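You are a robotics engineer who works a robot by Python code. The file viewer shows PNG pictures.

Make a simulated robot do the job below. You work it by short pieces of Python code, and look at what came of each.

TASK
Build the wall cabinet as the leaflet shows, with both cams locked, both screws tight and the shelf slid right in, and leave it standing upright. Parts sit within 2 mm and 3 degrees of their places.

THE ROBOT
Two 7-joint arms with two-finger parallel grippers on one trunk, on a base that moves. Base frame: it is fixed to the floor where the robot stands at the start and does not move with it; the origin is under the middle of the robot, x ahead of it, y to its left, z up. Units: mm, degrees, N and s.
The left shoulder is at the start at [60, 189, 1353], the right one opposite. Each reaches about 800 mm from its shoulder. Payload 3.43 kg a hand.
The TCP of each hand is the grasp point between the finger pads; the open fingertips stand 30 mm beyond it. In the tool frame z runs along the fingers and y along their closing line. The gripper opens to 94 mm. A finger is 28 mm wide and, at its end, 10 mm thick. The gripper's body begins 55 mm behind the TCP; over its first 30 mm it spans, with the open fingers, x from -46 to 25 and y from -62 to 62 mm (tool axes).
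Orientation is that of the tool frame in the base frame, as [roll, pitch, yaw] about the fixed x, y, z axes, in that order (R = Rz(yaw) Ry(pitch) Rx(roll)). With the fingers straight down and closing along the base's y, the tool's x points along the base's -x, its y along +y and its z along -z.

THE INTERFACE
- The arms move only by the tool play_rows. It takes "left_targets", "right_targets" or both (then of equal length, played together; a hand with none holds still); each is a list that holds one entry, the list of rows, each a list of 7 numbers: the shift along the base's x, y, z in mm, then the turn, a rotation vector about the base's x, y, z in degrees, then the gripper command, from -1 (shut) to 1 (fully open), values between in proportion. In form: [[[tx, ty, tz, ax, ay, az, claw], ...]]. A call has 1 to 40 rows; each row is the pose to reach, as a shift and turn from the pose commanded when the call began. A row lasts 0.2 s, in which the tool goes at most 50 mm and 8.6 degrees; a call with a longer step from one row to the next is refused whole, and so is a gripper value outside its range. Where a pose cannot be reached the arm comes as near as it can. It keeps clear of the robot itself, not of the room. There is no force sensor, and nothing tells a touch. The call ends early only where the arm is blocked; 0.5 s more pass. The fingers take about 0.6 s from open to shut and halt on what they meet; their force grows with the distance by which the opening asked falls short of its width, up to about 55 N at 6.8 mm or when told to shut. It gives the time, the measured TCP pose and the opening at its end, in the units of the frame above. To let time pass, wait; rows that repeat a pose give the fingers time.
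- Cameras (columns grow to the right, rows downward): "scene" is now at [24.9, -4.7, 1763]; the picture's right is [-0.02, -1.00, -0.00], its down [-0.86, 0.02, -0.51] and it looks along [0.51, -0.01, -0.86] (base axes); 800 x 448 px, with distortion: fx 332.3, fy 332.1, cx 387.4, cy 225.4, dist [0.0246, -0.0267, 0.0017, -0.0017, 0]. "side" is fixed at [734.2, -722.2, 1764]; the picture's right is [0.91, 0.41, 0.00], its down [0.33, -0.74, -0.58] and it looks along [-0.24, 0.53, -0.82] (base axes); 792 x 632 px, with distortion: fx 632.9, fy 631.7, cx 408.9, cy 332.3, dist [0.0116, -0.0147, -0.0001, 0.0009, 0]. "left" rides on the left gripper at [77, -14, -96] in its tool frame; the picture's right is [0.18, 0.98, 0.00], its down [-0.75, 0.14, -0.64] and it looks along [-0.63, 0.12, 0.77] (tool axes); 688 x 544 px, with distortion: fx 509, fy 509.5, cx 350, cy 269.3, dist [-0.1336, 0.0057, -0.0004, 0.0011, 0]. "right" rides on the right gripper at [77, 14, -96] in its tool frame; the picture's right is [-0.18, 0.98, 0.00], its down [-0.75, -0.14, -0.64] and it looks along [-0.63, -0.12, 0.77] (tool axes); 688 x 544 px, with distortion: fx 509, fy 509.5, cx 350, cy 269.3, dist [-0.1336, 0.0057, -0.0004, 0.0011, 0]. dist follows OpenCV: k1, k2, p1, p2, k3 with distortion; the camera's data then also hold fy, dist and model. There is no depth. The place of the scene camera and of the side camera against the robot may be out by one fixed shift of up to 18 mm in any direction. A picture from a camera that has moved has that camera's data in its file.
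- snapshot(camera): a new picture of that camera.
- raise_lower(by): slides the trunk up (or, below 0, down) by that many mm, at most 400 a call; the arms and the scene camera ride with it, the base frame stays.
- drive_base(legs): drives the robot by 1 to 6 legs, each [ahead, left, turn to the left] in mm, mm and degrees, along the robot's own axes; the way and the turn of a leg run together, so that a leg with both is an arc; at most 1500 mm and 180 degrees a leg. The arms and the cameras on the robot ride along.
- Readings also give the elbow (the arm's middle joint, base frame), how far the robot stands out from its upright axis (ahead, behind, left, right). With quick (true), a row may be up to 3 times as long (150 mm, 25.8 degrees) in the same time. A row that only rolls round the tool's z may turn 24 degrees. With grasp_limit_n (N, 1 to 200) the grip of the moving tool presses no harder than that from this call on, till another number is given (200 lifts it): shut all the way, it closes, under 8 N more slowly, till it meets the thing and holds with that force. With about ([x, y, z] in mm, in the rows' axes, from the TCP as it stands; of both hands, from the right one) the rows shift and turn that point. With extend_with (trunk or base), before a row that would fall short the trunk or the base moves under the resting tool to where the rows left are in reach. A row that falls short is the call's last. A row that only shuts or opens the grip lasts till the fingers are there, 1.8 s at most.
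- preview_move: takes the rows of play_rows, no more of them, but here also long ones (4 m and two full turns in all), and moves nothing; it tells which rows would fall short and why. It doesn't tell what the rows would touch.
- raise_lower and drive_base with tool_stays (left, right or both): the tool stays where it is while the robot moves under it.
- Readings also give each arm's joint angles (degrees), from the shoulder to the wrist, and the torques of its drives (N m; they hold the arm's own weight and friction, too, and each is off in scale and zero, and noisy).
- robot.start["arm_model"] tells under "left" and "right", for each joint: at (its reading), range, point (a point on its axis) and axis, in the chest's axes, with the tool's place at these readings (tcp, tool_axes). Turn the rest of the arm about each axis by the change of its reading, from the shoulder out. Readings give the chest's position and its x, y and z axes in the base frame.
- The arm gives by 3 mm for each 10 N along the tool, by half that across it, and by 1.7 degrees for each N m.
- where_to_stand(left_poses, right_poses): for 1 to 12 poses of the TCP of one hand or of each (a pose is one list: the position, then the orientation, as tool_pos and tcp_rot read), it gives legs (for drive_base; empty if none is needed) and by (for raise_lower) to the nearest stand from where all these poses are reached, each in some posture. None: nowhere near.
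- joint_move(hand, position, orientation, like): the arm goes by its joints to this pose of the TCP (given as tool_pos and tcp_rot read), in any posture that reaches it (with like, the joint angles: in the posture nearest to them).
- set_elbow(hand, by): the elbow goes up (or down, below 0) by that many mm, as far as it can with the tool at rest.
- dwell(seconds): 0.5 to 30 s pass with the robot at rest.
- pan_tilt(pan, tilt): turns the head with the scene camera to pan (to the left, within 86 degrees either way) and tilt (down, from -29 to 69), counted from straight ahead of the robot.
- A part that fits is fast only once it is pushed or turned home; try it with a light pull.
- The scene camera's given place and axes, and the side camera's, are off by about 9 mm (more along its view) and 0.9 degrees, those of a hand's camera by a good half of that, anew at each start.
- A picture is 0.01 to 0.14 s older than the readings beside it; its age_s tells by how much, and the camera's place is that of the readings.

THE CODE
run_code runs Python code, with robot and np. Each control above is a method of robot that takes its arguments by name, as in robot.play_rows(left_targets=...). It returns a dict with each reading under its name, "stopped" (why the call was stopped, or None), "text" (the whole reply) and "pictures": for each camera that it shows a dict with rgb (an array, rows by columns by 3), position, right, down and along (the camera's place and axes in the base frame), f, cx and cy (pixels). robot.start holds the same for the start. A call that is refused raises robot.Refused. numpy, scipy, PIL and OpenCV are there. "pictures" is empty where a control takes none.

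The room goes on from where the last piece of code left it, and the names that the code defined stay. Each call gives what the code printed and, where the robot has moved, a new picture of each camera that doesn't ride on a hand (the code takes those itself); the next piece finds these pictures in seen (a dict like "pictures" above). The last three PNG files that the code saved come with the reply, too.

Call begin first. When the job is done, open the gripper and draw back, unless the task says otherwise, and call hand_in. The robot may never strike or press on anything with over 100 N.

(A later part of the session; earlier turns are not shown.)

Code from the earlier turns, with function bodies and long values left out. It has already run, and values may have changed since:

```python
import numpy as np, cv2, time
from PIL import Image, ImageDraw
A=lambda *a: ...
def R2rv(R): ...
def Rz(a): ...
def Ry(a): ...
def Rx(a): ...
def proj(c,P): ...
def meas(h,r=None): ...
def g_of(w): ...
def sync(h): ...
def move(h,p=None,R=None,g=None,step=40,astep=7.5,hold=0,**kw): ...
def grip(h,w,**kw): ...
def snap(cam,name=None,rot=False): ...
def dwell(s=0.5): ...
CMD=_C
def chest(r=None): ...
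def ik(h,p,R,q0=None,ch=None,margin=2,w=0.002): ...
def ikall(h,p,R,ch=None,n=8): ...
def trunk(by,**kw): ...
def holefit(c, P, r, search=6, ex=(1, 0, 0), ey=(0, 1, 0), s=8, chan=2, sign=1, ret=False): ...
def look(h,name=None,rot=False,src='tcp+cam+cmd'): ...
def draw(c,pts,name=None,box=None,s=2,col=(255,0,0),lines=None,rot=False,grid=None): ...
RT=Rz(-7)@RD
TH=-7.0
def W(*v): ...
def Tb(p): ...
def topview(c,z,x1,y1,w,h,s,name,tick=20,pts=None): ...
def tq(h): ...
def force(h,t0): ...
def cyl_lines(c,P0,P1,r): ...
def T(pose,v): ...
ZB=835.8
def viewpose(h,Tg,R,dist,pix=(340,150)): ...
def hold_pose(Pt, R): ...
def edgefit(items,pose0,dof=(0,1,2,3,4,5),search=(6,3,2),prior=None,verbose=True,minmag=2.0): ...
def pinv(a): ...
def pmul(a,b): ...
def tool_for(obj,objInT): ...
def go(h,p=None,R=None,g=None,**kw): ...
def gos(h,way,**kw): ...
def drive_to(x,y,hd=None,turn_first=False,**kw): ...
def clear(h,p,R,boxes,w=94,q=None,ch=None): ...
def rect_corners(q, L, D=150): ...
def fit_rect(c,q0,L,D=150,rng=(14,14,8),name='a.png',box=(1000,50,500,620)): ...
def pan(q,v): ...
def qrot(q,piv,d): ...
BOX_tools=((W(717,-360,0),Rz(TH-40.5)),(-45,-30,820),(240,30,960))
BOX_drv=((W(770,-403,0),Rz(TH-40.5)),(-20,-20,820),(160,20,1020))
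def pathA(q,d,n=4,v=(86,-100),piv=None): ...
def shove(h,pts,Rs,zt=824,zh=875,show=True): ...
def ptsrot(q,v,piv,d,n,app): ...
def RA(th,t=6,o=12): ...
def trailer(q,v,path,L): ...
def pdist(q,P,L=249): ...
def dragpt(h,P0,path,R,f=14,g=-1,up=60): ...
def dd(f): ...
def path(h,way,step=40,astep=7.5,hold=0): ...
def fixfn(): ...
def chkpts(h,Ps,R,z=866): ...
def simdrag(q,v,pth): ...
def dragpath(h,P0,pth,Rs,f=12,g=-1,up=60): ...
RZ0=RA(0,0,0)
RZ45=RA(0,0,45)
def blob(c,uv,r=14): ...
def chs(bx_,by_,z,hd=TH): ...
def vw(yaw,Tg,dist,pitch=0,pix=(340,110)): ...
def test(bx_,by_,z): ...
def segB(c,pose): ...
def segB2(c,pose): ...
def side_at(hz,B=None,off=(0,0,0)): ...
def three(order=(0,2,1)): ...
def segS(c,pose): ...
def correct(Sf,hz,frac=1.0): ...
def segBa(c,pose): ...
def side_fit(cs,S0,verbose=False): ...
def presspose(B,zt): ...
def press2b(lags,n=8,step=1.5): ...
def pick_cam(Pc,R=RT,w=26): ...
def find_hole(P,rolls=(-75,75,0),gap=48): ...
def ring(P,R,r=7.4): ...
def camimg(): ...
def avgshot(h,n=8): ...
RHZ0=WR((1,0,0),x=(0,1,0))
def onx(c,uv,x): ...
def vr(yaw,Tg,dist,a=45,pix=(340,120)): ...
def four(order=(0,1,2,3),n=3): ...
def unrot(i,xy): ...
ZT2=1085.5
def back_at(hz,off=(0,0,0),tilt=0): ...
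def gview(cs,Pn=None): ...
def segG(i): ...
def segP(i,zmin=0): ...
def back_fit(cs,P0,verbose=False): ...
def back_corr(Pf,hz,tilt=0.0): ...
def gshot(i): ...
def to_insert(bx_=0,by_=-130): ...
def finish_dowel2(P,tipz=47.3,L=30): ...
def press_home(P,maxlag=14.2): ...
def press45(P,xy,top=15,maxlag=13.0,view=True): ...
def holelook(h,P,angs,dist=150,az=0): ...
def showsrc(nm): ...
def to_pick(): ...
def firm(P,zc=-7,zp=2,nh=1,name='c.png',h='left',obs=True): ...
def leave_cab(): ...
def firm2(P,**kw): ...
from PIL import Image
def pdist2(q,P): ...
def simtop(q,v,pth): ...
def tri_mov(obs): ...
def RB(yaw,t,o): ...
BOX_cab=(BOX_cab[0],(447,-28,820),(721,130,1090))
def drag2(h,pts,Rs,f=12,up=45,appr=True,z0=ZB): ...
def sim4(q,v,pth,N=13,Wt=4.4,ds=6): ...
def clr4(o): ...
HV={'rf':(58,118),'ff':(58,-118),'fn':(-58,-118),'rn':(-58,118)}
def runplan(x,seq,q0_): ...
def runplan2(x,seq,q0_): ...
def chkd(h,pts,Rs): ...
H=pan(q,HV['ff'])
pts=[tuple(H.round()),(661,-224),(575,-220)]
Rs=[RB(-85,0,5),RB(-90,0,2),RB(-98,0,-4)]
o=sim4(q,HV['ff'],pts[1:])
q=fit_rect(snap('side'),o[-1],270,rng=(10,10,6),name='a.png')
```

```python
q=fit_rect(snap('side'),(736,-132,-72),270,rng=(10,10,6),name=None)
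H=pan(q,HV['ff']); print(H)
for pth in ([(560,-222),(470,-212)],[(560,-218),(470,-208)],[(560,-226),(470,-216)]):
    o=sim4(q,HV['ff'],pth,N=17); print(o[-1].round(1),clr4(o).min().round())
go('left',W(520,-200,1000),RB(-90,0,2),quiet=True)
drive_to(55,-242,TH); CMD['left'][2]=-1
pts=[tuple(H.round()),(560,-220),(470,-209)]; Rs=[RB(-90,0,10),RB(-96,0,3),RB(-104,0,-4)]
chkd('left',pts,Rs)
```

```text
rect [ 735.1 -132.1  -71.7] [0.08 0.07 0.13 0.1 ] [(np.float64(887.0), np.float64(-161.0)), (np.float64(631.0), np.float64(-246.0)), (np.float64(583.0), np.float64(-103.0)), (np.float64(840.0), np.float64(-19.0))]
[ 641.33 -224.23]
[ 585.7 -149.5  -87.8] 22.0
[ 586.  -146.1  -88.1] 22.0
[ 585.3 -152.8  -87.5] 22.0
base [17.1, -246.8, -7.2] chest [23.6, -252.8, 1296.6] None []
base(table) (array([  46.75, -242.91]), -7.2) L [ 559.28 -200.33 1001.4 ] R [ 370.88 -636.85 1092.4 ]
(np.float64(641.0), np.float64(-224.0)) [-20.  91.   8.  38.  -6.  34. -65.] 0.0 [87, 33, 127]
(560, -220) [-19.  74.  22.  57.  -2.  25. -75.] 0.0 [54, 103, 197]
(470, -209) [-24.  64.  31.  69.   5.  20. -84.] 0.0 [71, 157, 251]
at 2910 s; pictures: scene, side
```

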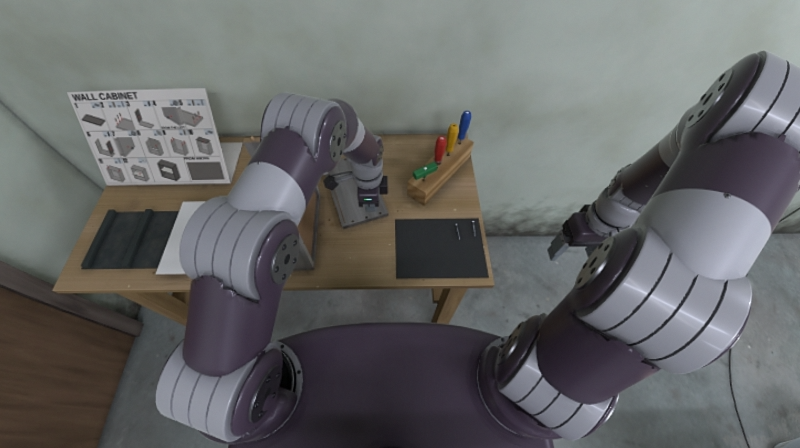

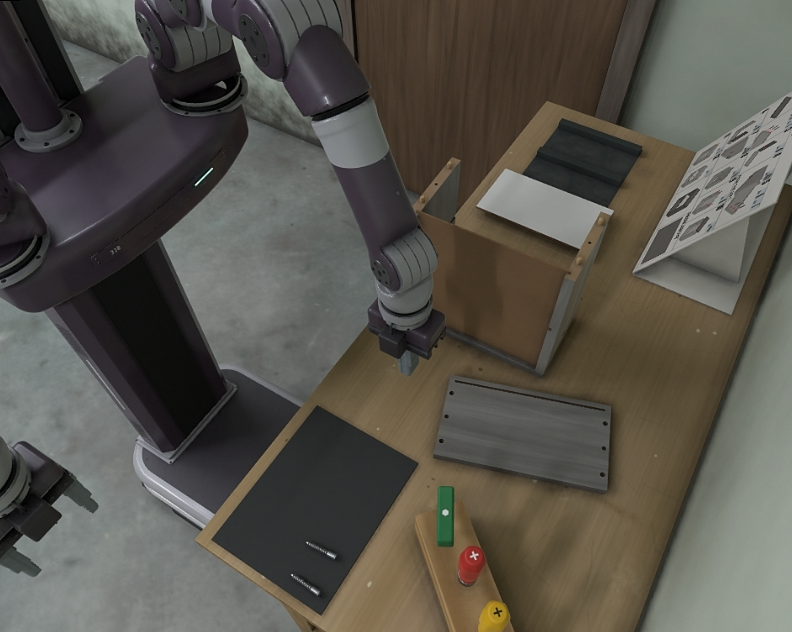

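```python
def tip_pose(P,R,z):
    p=A(P[0],P[1],z)-R@A(0,0,30); low=min((R@A(sx*11.5,sy*7.5,27.5))[2] for sx in(1,-1) for sy in(1,-1))-2.5
    p[2]=z-low; return p
def drag2(h,pts,Rs,f=15,up=45,appr=True,z0=ZB):
    hp=lambda P,R,z:tip_pose(W(P[0],P[1],z),R,z)
    if appr: go(h,hp(pts[0],Rs[0],z0+45),Rs[0],g=-1,quiet=True)
    go(h,hp(pts[0],Rs[0],z0+18),Rs[0],g=-1,step=15,quiet=True)
    z=z0+4; move(h,hp(pts[0],Rs[0],z),Rs[0],step=8,hold=2,quiet=True); t0=tq(h); l0=meas(h)[0][2]-CMD[h][0][2]
    for i in range(10):
        z-=1.6; move(h,hp(pts[0],Rs[0],z),Rs[0],hold=1,quiet=True); F=force(h,t0); lag=meas(h)[0][2]-CMD[h][0][2]-l0
        if (F[2]>f and lag>3.5) or lag>7: break
    print('pressed z %.1f lag %.1f l0 %.1f'%(z,lag,l0),F.round(0))
    for P,R in zip(pts[1:],Rs[1:]):
        move(h,hp(P,R,z),R,step=7,astep=3,quiet=True); print('drag',P,(meas(h)[0]-CMD[h][0]).round(1))
    m=meas(h)[0]; move(h,A(m[0],m[1],m[2]+6),step=4,quiet=True); move(h,CMD[h][0]+A(0,0,up),quiet=True)
drag2('left',pts,Rs)
go('left',W(520,-210,1000),RB(-100,0,0),quiet=True)
drive_to(-70,-300,TH); CMD['left'][2]=-1
go('left',W(370,-200,1080),RB(-98,0,0),quiet=True)
q=fit_rect(snap('side'),(586,-147,-88),270,rng=(25,10,6),name='a.png',box=(900,50,500,620))
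```

```text
pressed z 831.8 lag 6.2 l0 -0.8 [-8.  4. 19.]
drag (560, -220) [ 2.7 -2.1  4. ]
drag (470, -209) [ 1.3 -2.8  3.8]
base [-103.8, -288.3, -7.2] chest [-101.0, -293.0, 1295.8] None []
base(table) (array([ -67.8 , -298.69]), -7.2) L [ 401.75 -267.94  998.7 ] R [ 253.92 -694.43 1091.6 ]
rect [ 587.7 -150.   -88. ] [0.09 0.06 0.12 0.1 ] [(np.float64(725.0), np.float64(-220.0)), (np.float64(455.0), np.float64(-230.0)), (np.float64(450.0), np.float64(-80.0)), (np.float64(720.0), np.float64(-70.0))]
at 2928 s; pictures: scene, side, a.png
```

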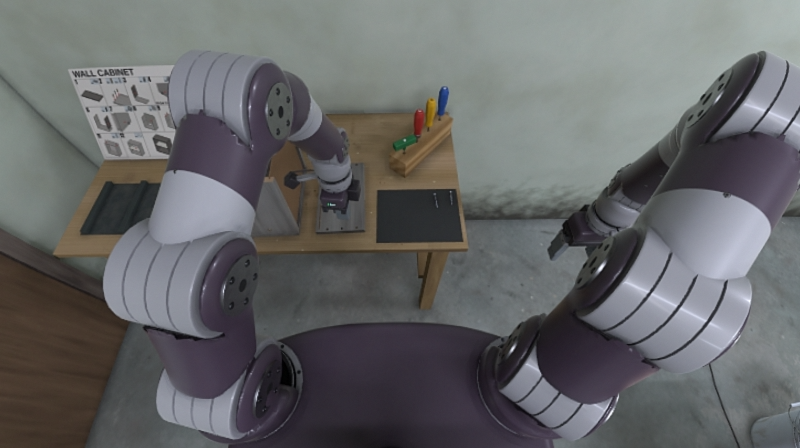

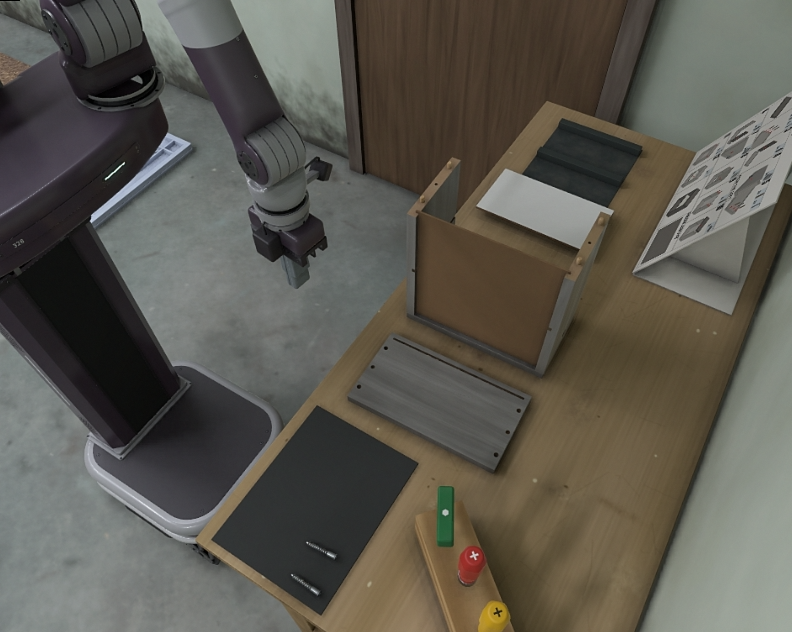

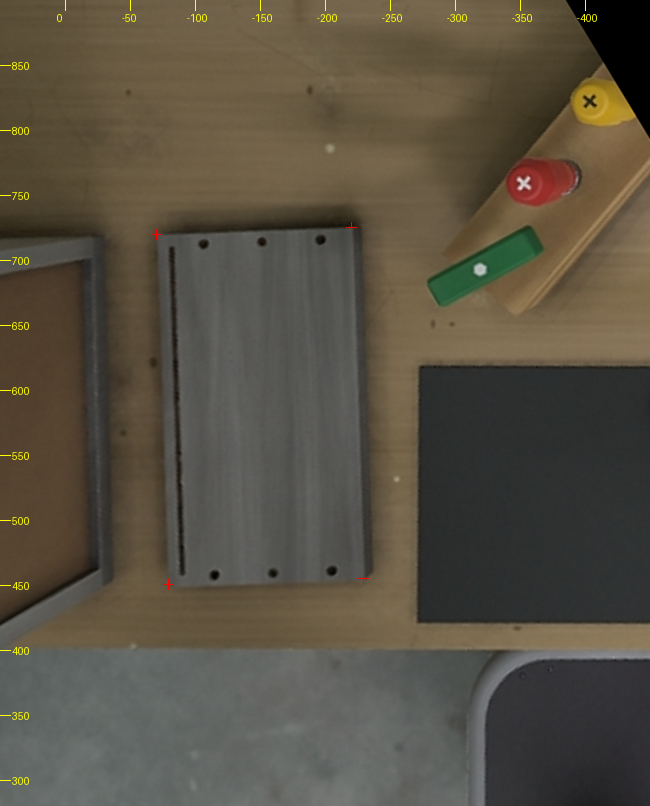

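```python
H=pan(q,(0,-55)); pts=[tuple(H.round()),(480,-153),(425,-153)]; Rs=[RB(0,5,5),RB(0,5,2),RB(0,5,0)]
chkd('left',pts,Rs)
go('left',W(430,-170,1000),RB(-45,3,0),quiet=True); go('left',W(470,-160,960),Rs[0],quiet=True)
drag2('left',pts,Rs)
go('left',W(400,-160,1050),RT,quiet=True)
q=fit_rect(snap('side'),(480,-152,-89),270,rng=(14,10,6),name='a.png',box=(900,50,500,620))
```

```text
(np.float64(533.0), np.float64(-152.0)) [-6. 97.  2. 33. -8. 44. 12.] 0.0 [68, 149, 242]
(480, -153) [-7. 81. 16. 48. -9. 34. 15.] 0.0 [69, 184, 277]
(425, -153) [ -8.  70.  28.  57. -11.  26.  18.] 0.0 [69, 223, 317]
pressed z 831.8 lag 5.4 l0 -0.3 [-6.  1. 16.]
drag (480, -153) [3.4 0.6 3.6]
drag (425, -153) [3.2 0.1 4.3]
rect [ 481. -154.  -90.] [ 0.07 -0.01  0.1   0.08] [(np.float64(616.0), np.float64(-229.0)), (np.float64(346.0), np.float64(-229.0)), (np.float64(346.0), np.float64(-79.0)), (np.float64(616.0), np.float64(-79.0))]
at 2946 s; pictures: scene, side, a.png
```

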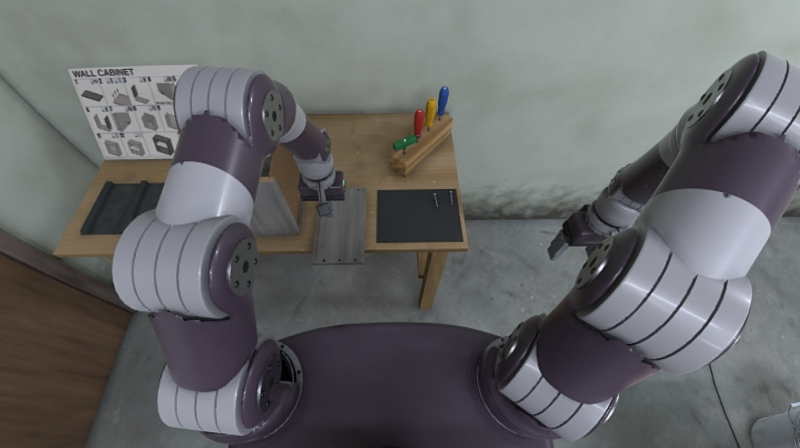

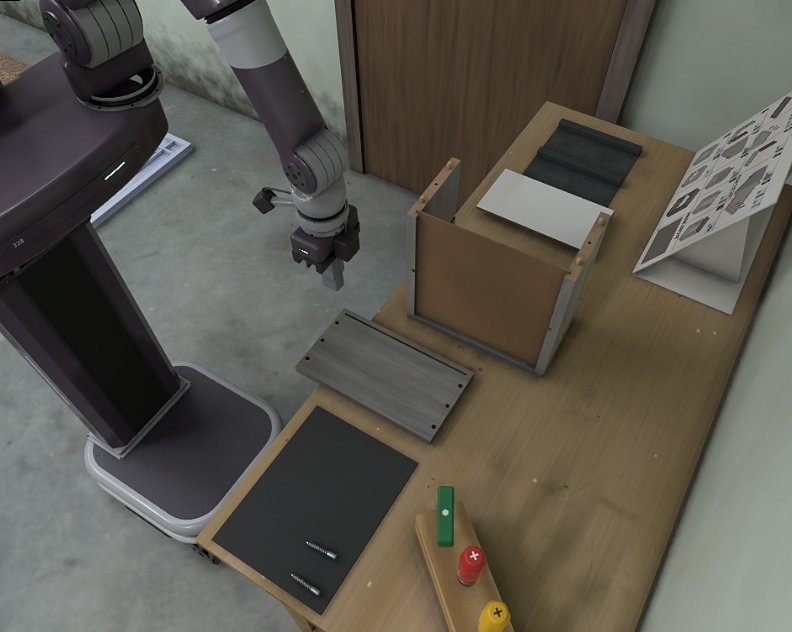

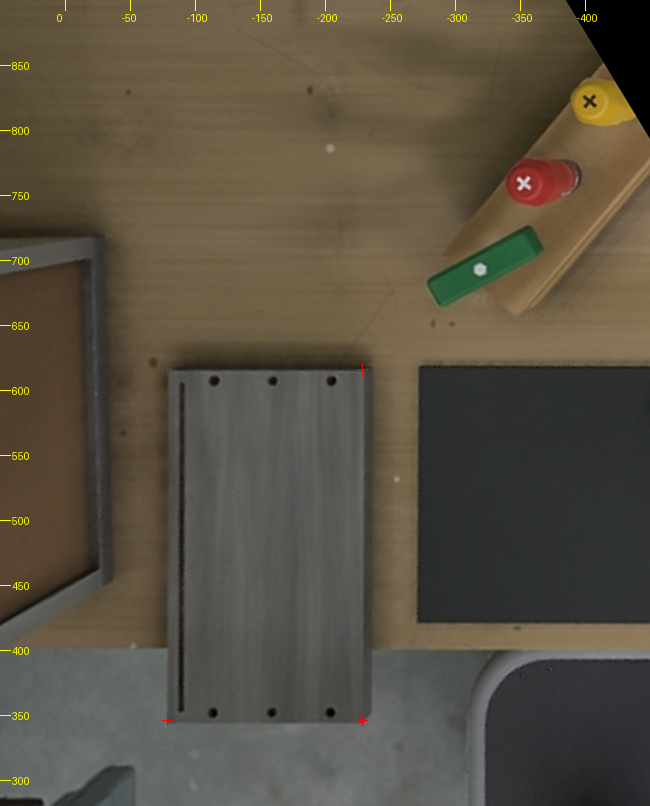

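```python
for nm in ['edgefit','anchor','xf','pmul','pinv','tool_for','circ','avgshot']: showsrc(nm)
VS=[]
for Tg,dist,R_ in ((W(354,-154,ZB),230,RT),(W(608,-154,ZB),260,RB(0,0,12))):
    p=viewpose('left',Tg,R_,dist,(345,170)); go('left',p,R_,g=1,hold=4,quiet=True); VS.append(avgshot('left',4))
topview(VS[0],ZB,385,-65,180,55,6,'a.png',tick=10); topview(VS[1],ZB,630,-65,180,55,6,'b.png',tick=10)
for c,x_ in zip(VS,(353,608)):
    print([ (Tb(f_['P'])[:2].round(1).tolist(),round(f_['r'],2)) for f_ in [holefit(c,W(x_,y_,ZB),r_,search=6) for y_,r_ in ((-114,4),(-159,3.6),(-204,4))]])
```

```text
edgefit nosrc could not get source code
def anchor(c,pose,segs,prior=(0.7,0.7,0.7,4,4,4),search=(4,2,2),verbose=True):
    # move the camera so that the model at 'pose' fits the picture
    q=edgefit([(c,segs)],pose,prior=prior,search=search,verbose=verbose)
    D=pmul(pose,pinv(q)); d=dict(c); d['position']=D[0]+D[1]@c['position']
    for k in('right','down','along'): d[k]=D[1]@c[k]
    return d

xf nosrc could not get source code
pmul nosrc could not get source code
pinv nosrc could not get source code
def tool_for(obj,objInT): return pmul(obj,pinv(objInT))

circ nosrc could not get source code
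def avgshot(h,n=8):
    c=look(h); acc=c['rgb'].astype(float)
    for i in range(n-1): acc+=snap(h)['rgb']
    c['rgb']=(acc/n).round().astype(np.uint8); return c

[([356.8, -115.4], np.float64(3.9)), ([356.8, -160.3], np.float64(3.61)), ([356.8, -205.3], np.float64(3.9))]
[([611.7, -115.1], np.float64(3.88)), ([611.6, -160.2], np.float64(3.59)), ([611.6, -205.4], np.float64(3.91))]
at 2950 s; pictures: scene, side, a.png, b.png
```

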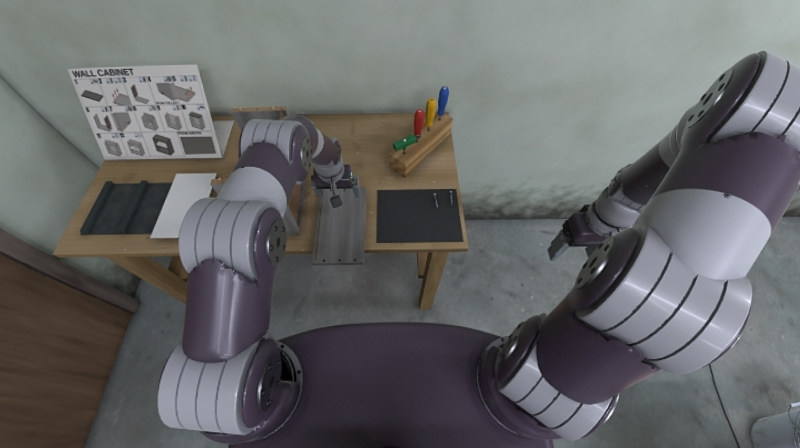

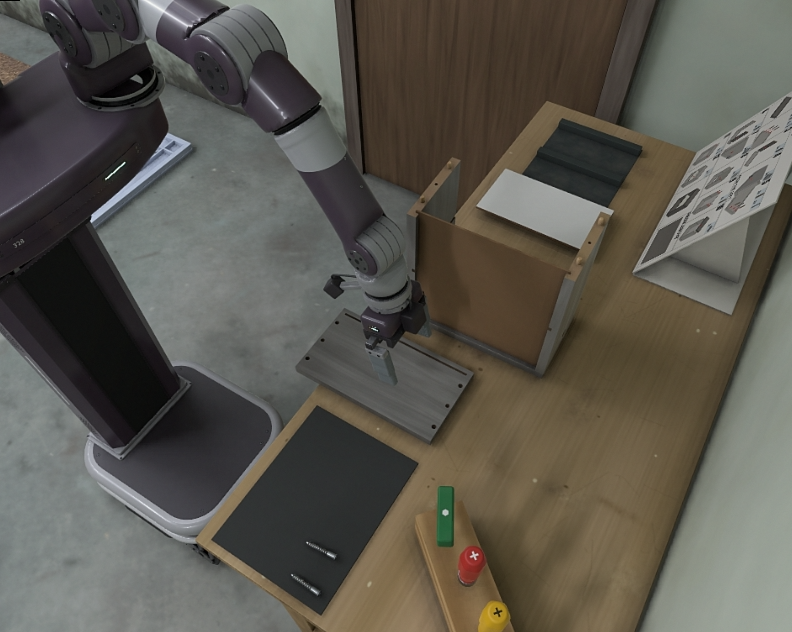

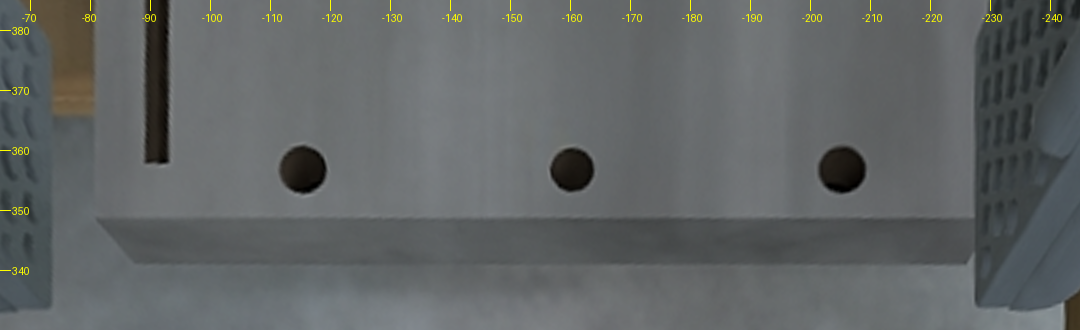

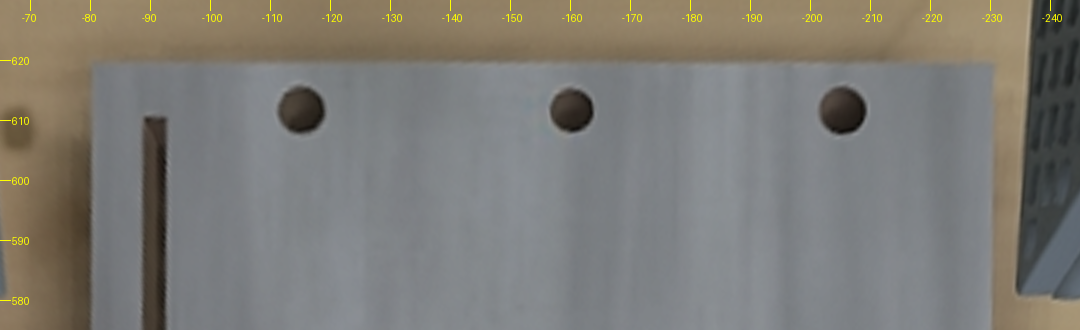

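```python
for nm,R_ in (('RZ0',RZ0),('RZ45',RZ45),('RHZ0',RHZ0)): print(nm,[Tb(R_[:,k]).round(2).tolist() for k in range(3)])
def RL(rollang,pitch=0,yaw=0): # level hand along +x(table); rollang 0: camera toward +y, 90: camera up, 180: camera toward -y
    return Rz(TH+yaw)@Ry(pitch)@Rx(rollang)@Rz(-TH)@RHZ0
ch_=chs(-181,-344,1275)
q_=None
for ra in (0,45,90,135,180,-45,-90,-135):
    r=ik('left',W(339,-155,828.2),RL(ra),ch=ch_); print(ra,Tb(RL(ra)[:,0]).round(1),r[0].round(),round(r[1],1))
for bx__,cz in ((-80,1400),(-130,1400),(-130,1450),(-170,1450),(-180,1500)):
  ch_=chs(bx__,-134,cz)
  for z_ in (1104,1150):
    r=ik('left',W(440,55,z_),RL(180),ch=ch_); print(bx__,cz,z_,r[0].round(),round(r[1],1))
print([j['range'] for j in robot.start['arm_model']['left']['joints']] if 'joints' in robot.start['arm_model']['left'] else robot.start['arm_model']['left'].keys())
```

```text
RZ0 [[-0.0, 1.0, 0.0], [1.0, -0.0, 0.0], [0.0, 0.0, -1.0]]
RZ45 [[-0.0, 1.0, 0.0], [0.71, -0.0, 0.71], [0.71, -0.0, -0.71]]
RHZ0 [[-0.0, 1.0, 0.0], [0.0, 0.0, 1.0], [1.0, -0.0, 0.0]]
0 [-0.  1.  0.] [  0.  99.  49.  30.  -0. -89. -90.] 0.0
45 [0.  0.7 0.7] [  -7.   75.   84.    4. -162.   53.   38.] 70.6
90 [0. 0. 1.] [  7.  75.  84.   4. 162.  53.   7.] 70.0
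135 [-0.  -0.7  0.7] [  0.  99.  49.  31.  -0. -89. 135.] 0.0
180 [ 0. -1.  0.] [  0.  99.  49.  31.  -0. -89.  90.] 0.0
-45 [ 0.   0.7 -0.7] [  0.  99.  48.  32.  -0. -89. -45.] 0.0
-90 [ 0.  0. -1.] [  0.  99.  47.  33.  -0. -89.  -0.] 0.0
-135 [-0.  -0.7 -0.7] [  0.  99.  48.  33.  -0. -89.  45.] 0.0
-80 1400 1104 [  0.  53.  71.  60.  -0. -94.  90.] 0.0
-80 1400 1150 [  0.  42.  73.  70.  -0. -94.  90.] 0.0
-130 1400 1104 [  0.  55.  70.  48.  -0. -84.  90.] 0.0
-130 1400 1150 [  0.  46.  67.  62.  -0. -85.  90.] 0.0
-130 1450 1104 [  0.  70.  62.  42.  -0. -84.  90.] 0.0
-130 1450 1150 [  0.  56.  71.  46.  -0. -83.  90.] 0.0
-170 1450 1104 [  0.  76.  54.  39.  -0. -78.  90.] 0.0
-170 1450 1150 [  0.  60.  70.  34.  -0. -74.  90.] 0.0
-180 1500 1104 [  0.  93.  41.  31.  -0. -75.  90.] 0.0
-180 1500 1150 [  0.  78.  50.  38.  -0. -77.  90.] 0.0
dict_keys(['at', 'range', 'point', 'axis', 'slides', 'tcp', 'tool_axes'])
at 2950 s; pictures: none, as the robot has not moved
```

```python
go('left',W(420,-155,1000),RT,quiet=True)
drive_to(-181,-344,TH)
trunk(1275-chest()[0][2]); dwell(0.5); sync('left'); sync('right')
Rv=Rz(90)@RT
gos('left',[(W(270,-155,950),Rv,g_of(50)),(W(280,-155,900),RL(180,45))],quiet=True)
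go('left',W(285,-155.2,828.2),RL(180),hold=4)
c=look('left','a.png'); print(Tb(c['position']))
```

```text
base [-221.2, -321.0, -7.4] chest [-219.5, -324.4, 1296.8] None []
base(table) (array([-180.34, -345.45]), -7.4) L [ 306.89 -201.9  1000.  ] R [ 138.7 -738.2 1091.6]
chest [-219.9, -323.9, 1277.3] None []
left pos [ 263.1 -188.8  828.3] rpy [-89.9  -0.1 -97.2] w 50.5 | dpos [-0.86 -0.02  0.1 ] drot [-0.11 -0.09 -0.2 ] | J [  2.  97.  57.  33.  -2. -97.  90.] t 2962.5 
[ 189.66 -227.1   839.78]
at 2963 s; pictures: scene, side, a.png
```

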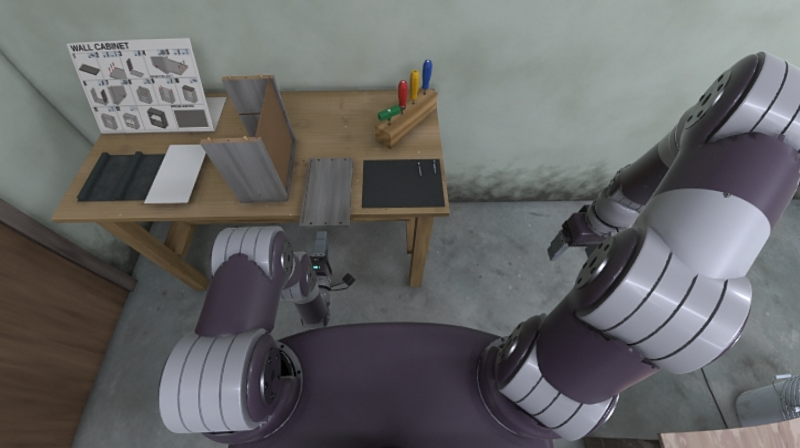

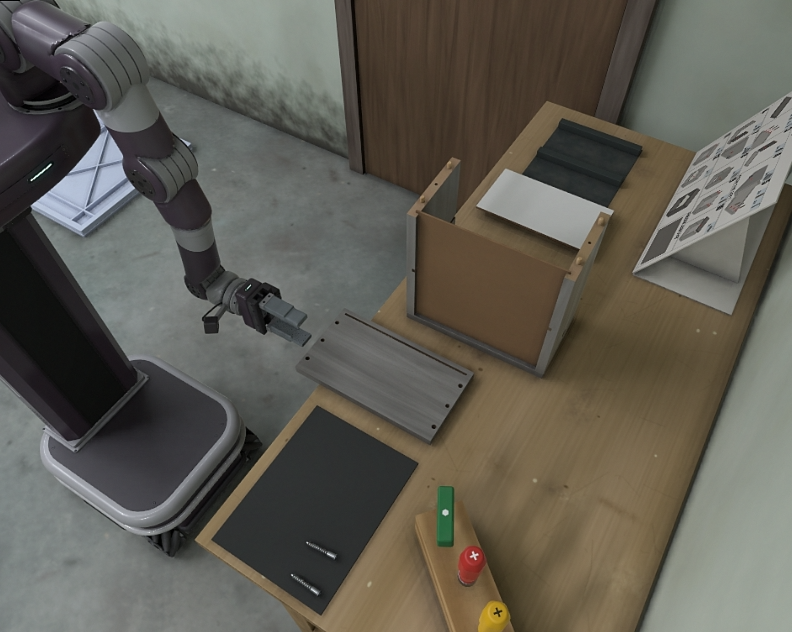

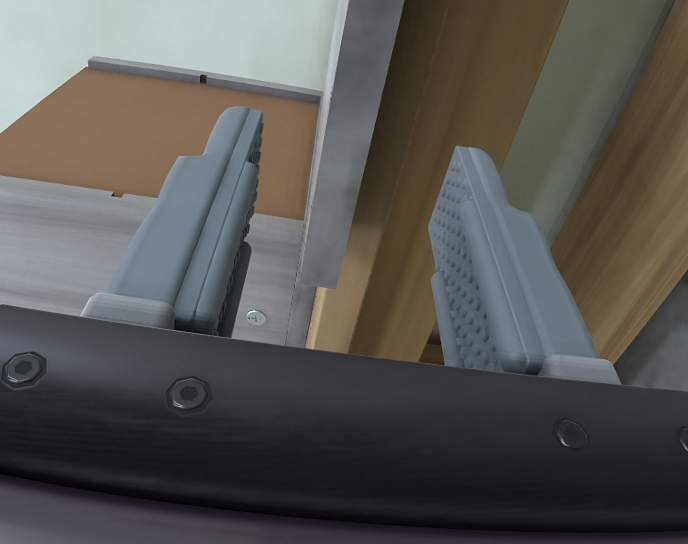

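```python
def boxsegs(lo,hi):
    S=[]
    for ax in range(3):
        o_=[k for k in range(3) if k!=ax]
        for a in (lo,hi):
            for b in (lo,hi):
                P=np.zeros(3); P[o_[0]]=a[o_[0]]; P[o_[1]]=b[o_[1]]; Q=P.copy(); P[ax]=lo[ax]; Q[ax]=hi[ax]; S.append((P,Q))
    return S
TOPB=((-8,-80,0),(262,70,16))
def seglines(c,pose,segs,n=12):
    out=[]
    for a,b in segs:
        P=[T(pose,A(a)+(A(b)-A(a))*t) for t in np.linspace(0,1,n)]
        out+= [(P[i],P[i+1]) for i in range(n-1)]
    return out
print(cyl_lines(c,W(0,0,0),W(0,0,10),3)[:1])
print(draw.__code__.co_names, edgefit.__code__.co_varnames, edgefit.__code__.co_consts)
TOP0=(W(356.8,-160.3,835.8),Rz(TH)@Rx(180))
def overlay(c,items,name,box=None,s=2,cols=((255,0,0),(0,255,0),(0,160,255))):
    box=box or (0,0,c['rgb'].shape[1],c['rgb'].shape[0]); im=Image.fromarray(c['rgb']).crop(box).resize((int((box[2]-box[0])*s),int((box[3]-box[1])*s)),Image.BICUBIC); d=ImageDraw.Draw(im)
    for k,(pose,segs) in enumerate(items):
        for a,b in segs:
            pts_=[]
            for t in np.linspace(0,1,24):
                P=T(pose,A(a)+(A(b)-A(a))*t); v=P-c['position']
                if v@c['along']>0.6*np.linalg.norm(v):
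                    uv=np.ravel(proj(c,P)); pts_.append(((uv[0]+.5-box[0])*s,(uv[1]+.5-box[1])*s))
            for i in range(0,len(pts_)-1,2): d.line([pts_[i],pts_[i+1]],fill=cols[k%3])
    if name: im.save(name)
    return im
overlay(c,[(TOP0,boxsegs(*TOPB))],'a.png',(200,0,500,350),3)
```

```text
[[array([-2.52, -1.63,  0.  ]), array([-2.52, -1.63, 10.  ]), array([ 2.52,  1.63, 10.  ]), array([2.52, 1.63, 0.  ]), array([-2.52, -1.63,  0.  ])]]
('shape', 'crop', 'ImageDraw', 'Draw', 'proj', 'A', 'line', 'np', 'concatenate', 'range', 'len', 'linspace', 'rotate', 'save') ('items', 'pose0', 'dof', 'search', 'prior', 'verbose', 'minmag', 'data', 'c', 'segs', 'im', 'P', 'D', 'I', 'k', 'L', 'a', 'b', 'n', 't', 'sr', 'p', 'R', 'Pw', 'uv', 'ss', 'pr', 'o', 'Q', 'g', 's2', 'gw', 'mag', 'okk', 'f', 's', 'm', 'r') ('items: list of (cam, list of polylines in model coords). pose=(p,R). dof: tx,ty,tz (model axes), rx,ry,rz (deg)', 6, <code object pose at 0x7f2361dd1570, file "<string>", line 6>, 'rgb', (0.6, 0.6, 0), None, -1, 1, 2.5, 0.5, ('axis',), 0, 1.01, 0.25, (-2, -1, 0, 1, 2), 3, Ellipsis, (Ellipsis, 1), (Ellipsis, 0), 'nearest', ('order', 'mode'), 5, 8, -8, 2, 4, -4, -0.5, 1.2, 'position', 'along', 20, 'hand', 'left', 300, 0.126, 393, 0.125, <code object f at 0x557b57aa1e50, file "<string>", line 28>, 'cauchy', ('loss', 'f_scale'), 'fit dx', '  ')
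at 2963 s; pictures: a.png
```

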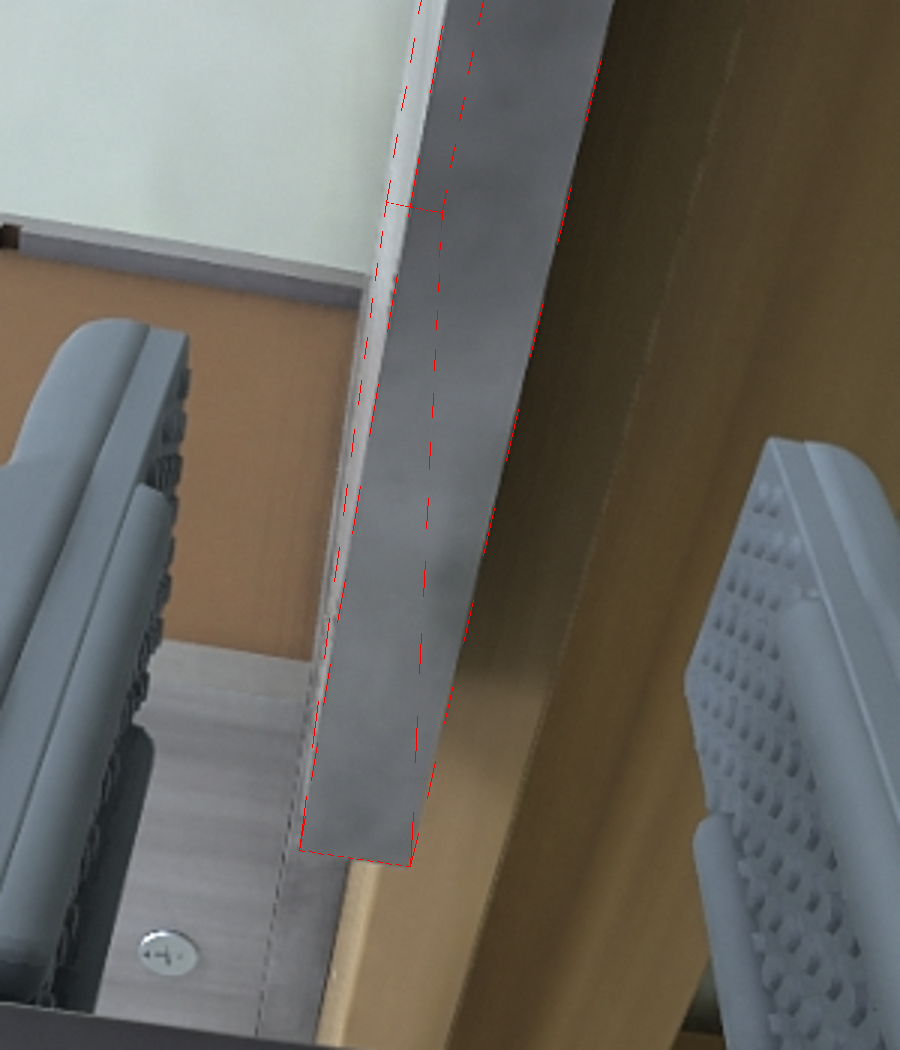

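```python
move('left',W(310,-155.2,828.2),RL(180),g=g_of(32),step=10,hold=1,quiet=True)
move('left',W(338.8,-155.2,828.2),step=8,hold=3)
grip('left',0)
c0=look('left','a.png'); pgr=c0['pose']
move('left',W(338.8,-155.2,840),step=3,hold=3)
c=look('left')
TinT=pmul(pinv(pgr),TOP0); print(TinT[0],R2rv(TinT[1]))
overlay(c,[(pmul(c['pose'],TinT),boxsegs(*TOPB))],'b.png',(200,0,500,350),3)
```

```text
left pos [ 316.1 -196.   827.4] rpy [-90.   -0.1 -97.1] w 32.4 | dpos [-1.26 -0.67 -0.8 ] drot [-0.1   0.01 -0.1 ] | J [  1.  99.  49.  30.  -1. -89.  90.] t 2965.0 
left pos [ 316.  -195.5  827.7] rpy [-90.    0.  -97.1] w 15.9 | dpos [-1.36 -0.17 -0.5 ] drot [ 0.  -0.  -0.1] | J [  1.  99.  49.  30.  -1. -89.  90.] t 2965.9 
left pos [ 317.6 -194.6  838.7] rpy [-90.1  -0.1 -97. ] w 15.9 | dpos [ 0.24  0.73 -1.3 ] drot [-0.09  0.11 -0.  ] | J [  1.  95.  52.  32.  -1. -90.  90.] t 2968.5 
[ 4.89 -8.17 18.9 ] [-69.24 -69.32 -69.28]
at 2969 s; pictures: scene, side, a.png, b.png
```

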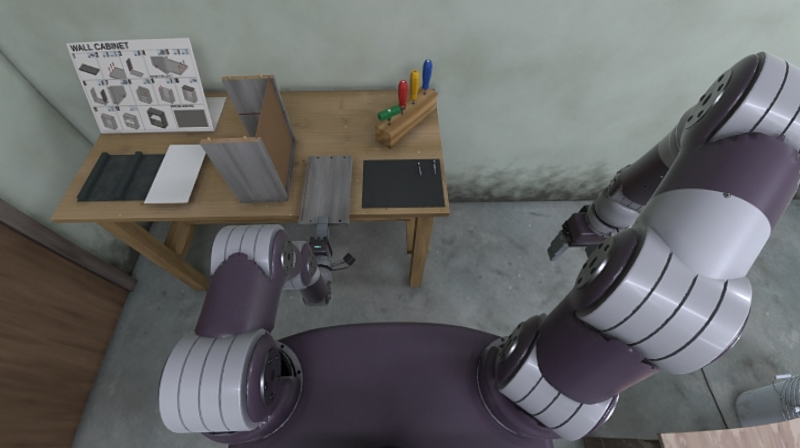

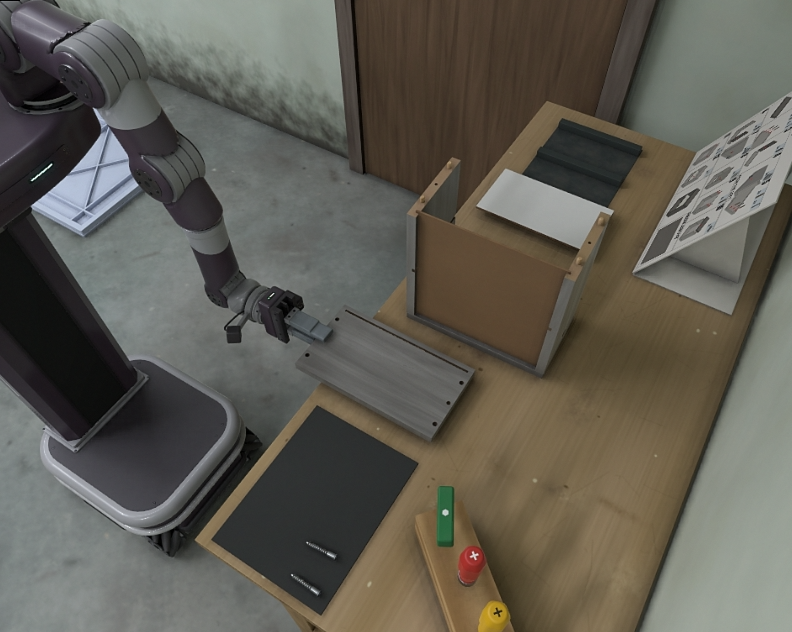

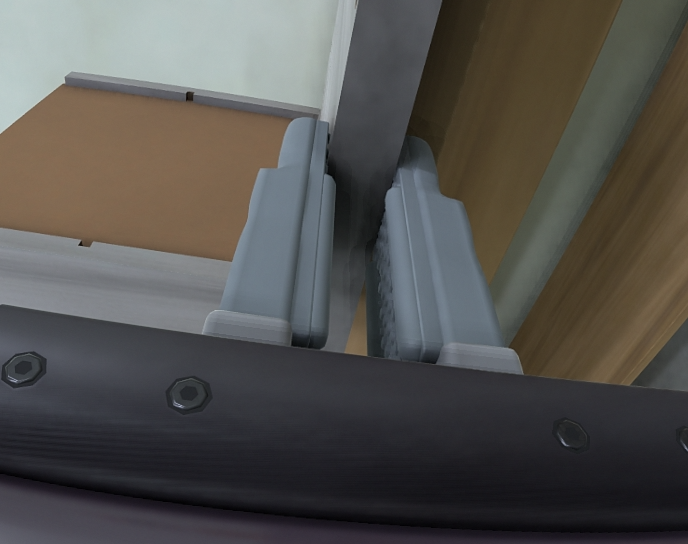

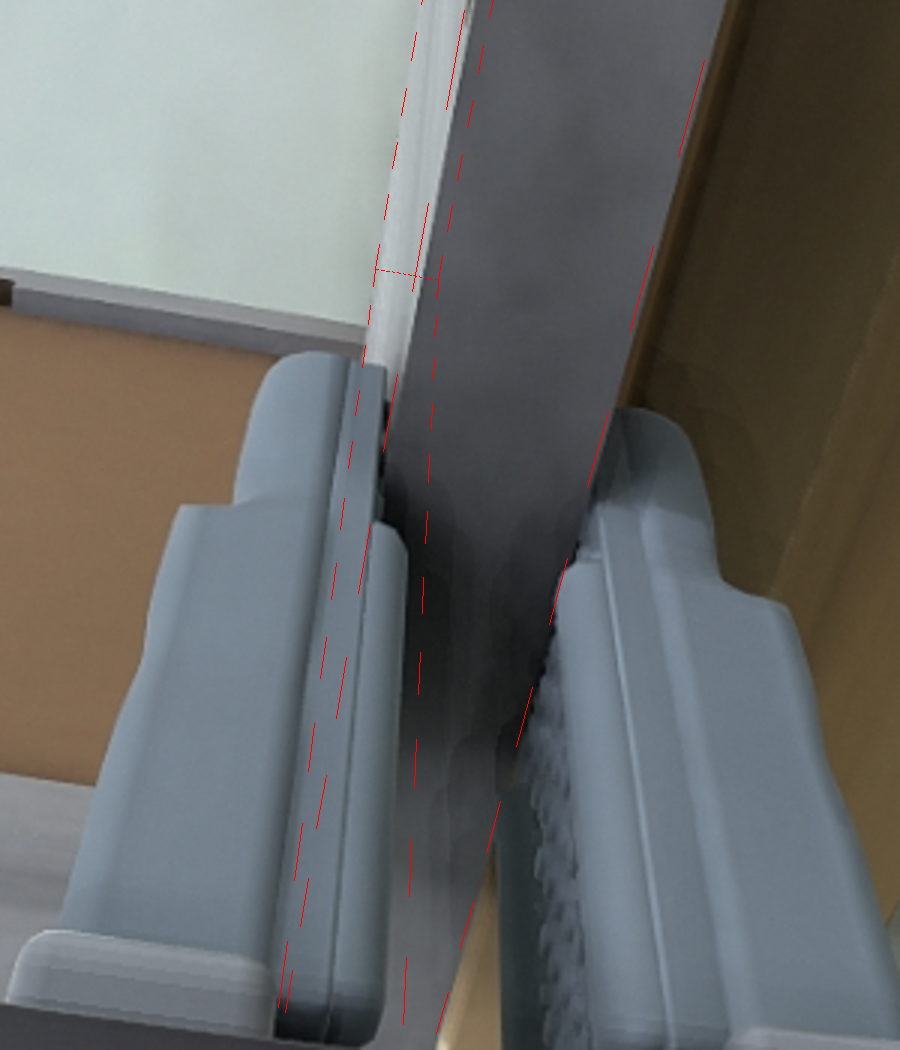

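```python
move('left',W(338.8,-155.2,900),step=12,quiet=True)
trunk(1420-chest()[0][2]); dwell(0.5); sync('left'); sync('right'); CMD['left'][2]=-1
go('left',W(345,-165,1150),RL(180),step=20,quiet=True)
for ra in (225,270,315,360):
    go('left',W(345,-165,1150),RL(ra),astep=5,quiet=True)
move('left',W(345,-165,1150),RL(0),hold=3)
c=look('left'); overlay(c,[(pmul(c['pose'],TinT),boxsegs(*TOPB))],'b.png',(200,0,500,350),3)
```

```text
chest [-219.2, -323.3, 1415.4] None []
left pos [ 322.6 -205.2 1149.1] rpy [90.4  0.1 83. ] w 15.9 | dpos [ 0.28  0.62 -0.9 ] drot [-0.05  0.41 -0.  ] | J [ -1.  46.  70.  67.   1. -93. -90.] t 2984.1
at 2984 s; pictures: scene, side, b.png
```

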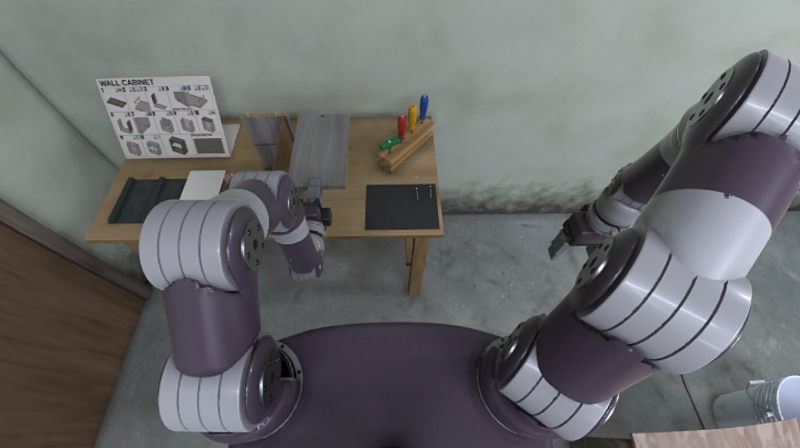

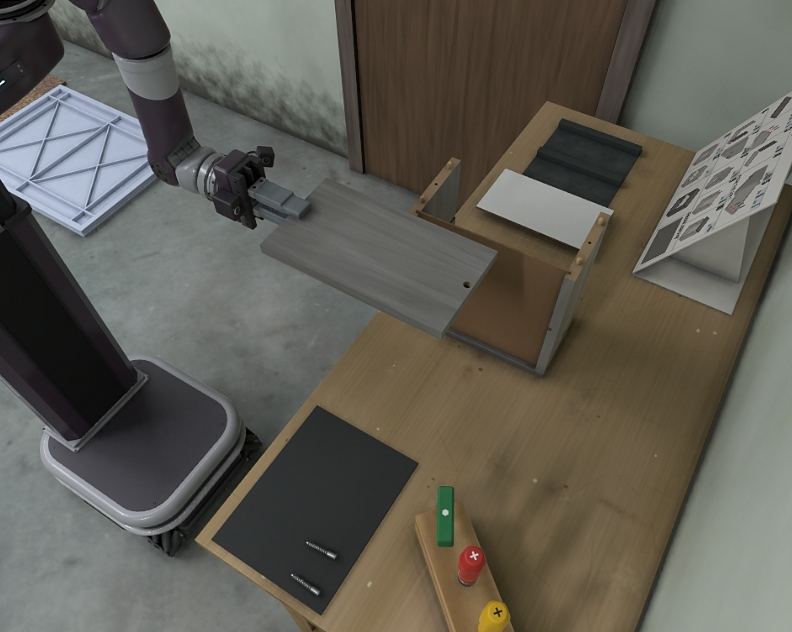

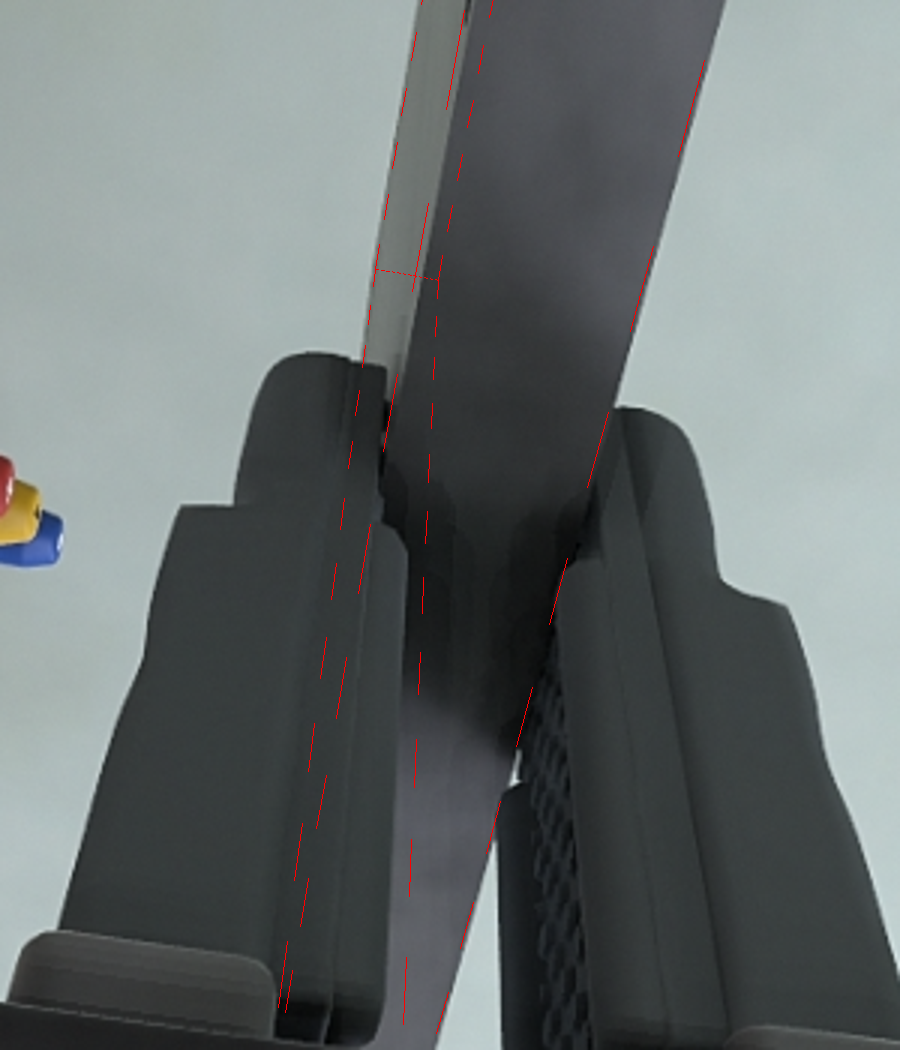

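```python
go('left',W(345,-160,1160),RL(0),quiet=True)
go('right',W(230,-620,1230),RT,g=g_of(94),quiet=True)
drive_to(-95,-134,TH); CMD['left'][2]=-1
c=look('left','a.png')
CF=(W(456.5,53,ZT2),Rz(TH+1.0))
for yaw_,Tg,dist,a_ in ((-25,W(470,-20,1095),230,50),(-30,W(700,-20,1095),260,50),(-60,W(600,-20,1095),330,50),(-10,W(590,-20,1095),330,30)):
    p,R_=vr(yaw_,Tg,dist,a_); r=ik('right',p,R_); print(Tb(p).round(),r[0].round(),round(r[1],1),clear('right',p,R_,[BOX_cab,BOX_tools,BOX_drv],q=r[0]))
```

```text
base [-113.0, -119.9, -7.3] chest [-108.1, -121.7, 1415.5] None []
base(table) (array([ -97.53, -132.88]), -7.3) L [ 431.24   52.34 1160.  ] R [ 315.19 -408.13 1230.  ]
[ 422. -121. 1153.] [  -9.   28.   69.   52.   93.   40. -138.] 0.0 [89, 324, 381]
[ 627. -140. 1162.] [ -5. 102. -12.  20.  54.  51. -83.] 2.7 [83, 229, 251]
[ 416. -115. 1182.] [-23.  31.  40.  95. -10. -37.   3.] 0.0 [86, 346, 399]
[ 552. -181. 1248.] [ -5.  69. -12.  63.  36.  53. -95.] 13.3 [183, 304, 318]
at 2990 s; pictures: scene, side, a.png
```

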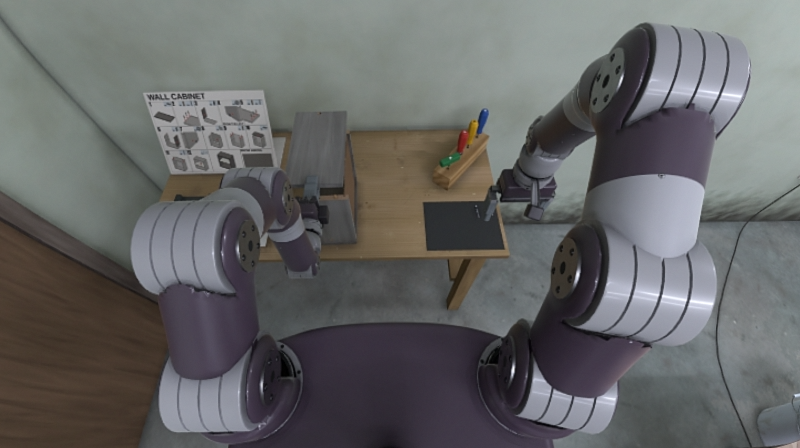

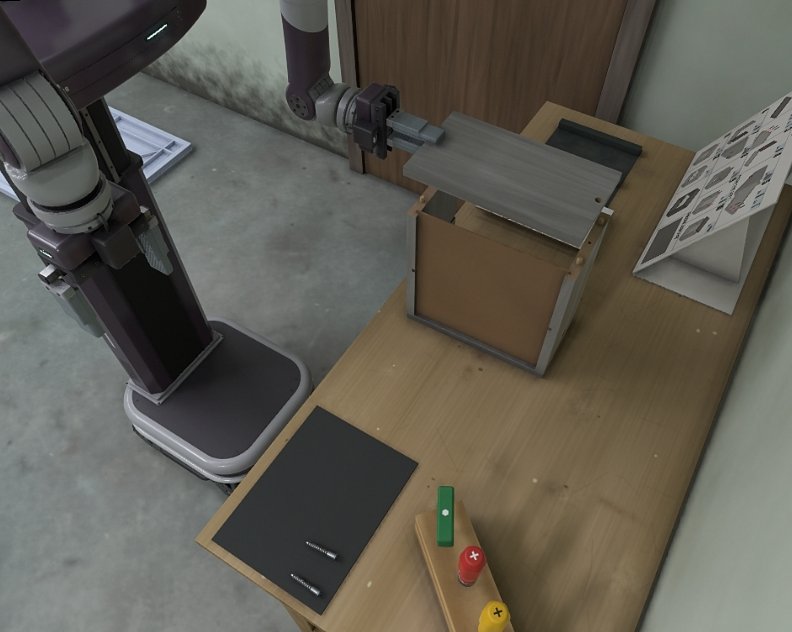

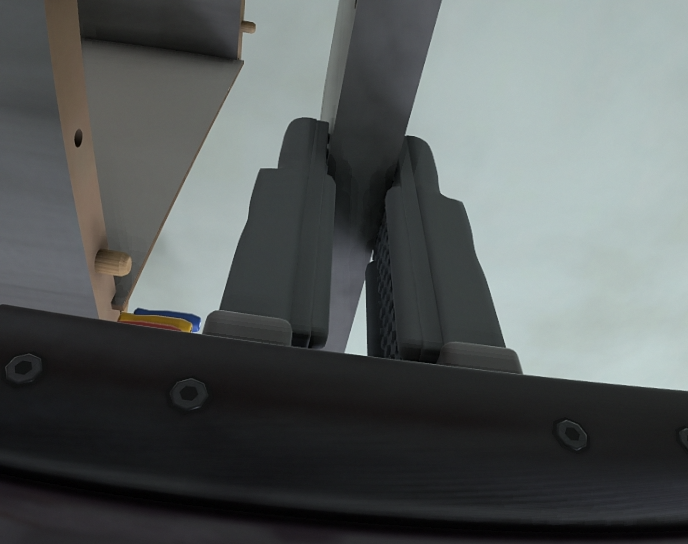

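```python
def top_goal(gap,pitch=0): return (CF[0]+A(0,0,gap),CF[1]@Ry(pitch))
pt_,Rt_=tool_for(top_goal(35),TinT); print(Tb(pt_))
go('left',pt_,Rt_,step=10,hold=3)
VW=[(-25,W(480,-20,1100),240,52),(-40,W(690,-20,1100),300,55),(-65,W(600,-10,1100),330,55)]
for yaw_,Tg,dist,a_ in VW:
    p,R_=vr(yaw_,Tg,dist,a_,pix=(345,150)); r=ik('right',p,R_); print(Tb(p).round(),r[0].round(),round(r[1],1),clear('right',p,R_,[BOX_cab,BOX_tools,BOX_drv],q=r[0]),[x[0].round() if isinstance(x,tuple) else np.round(x) for x in ikall('right',p,R_)][:3])
```

```text
[ 437.69   47.77 1128.68]
left pos [ 441.1   -5.1 1128.2] rpy [89.9  0.2 83.9] w 15.9 | dpos [ 0.85  0.82 -0.48] drot [-0.18 -0.08 -0.13] | J [ -2.  52.  69.  62.   3. -93. -90.] t 2991.4 
Traceback (most recent call last):
  File "code370", line 6, in <module>
    p,R_=vr(yaw_,Tg,dist,a_,pix=(345,150)); r=ik('right',p,R_); print(Tb(p).round(),r[0].round(),round(r[1],1),clear('right',p,R_,[BOX_cab,BOX_tools,BOX_drv],q=r[0]),[x[0].round() if isinstance(x,tuple) else np.round(x) for x in ikall('right',p,R_)][:3])
                                                                                                                                                                       ^^^^^^^^^^
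AttributeError: 'float' object has no attribute 'round'
at 2991 s; pictures: scene, side
```

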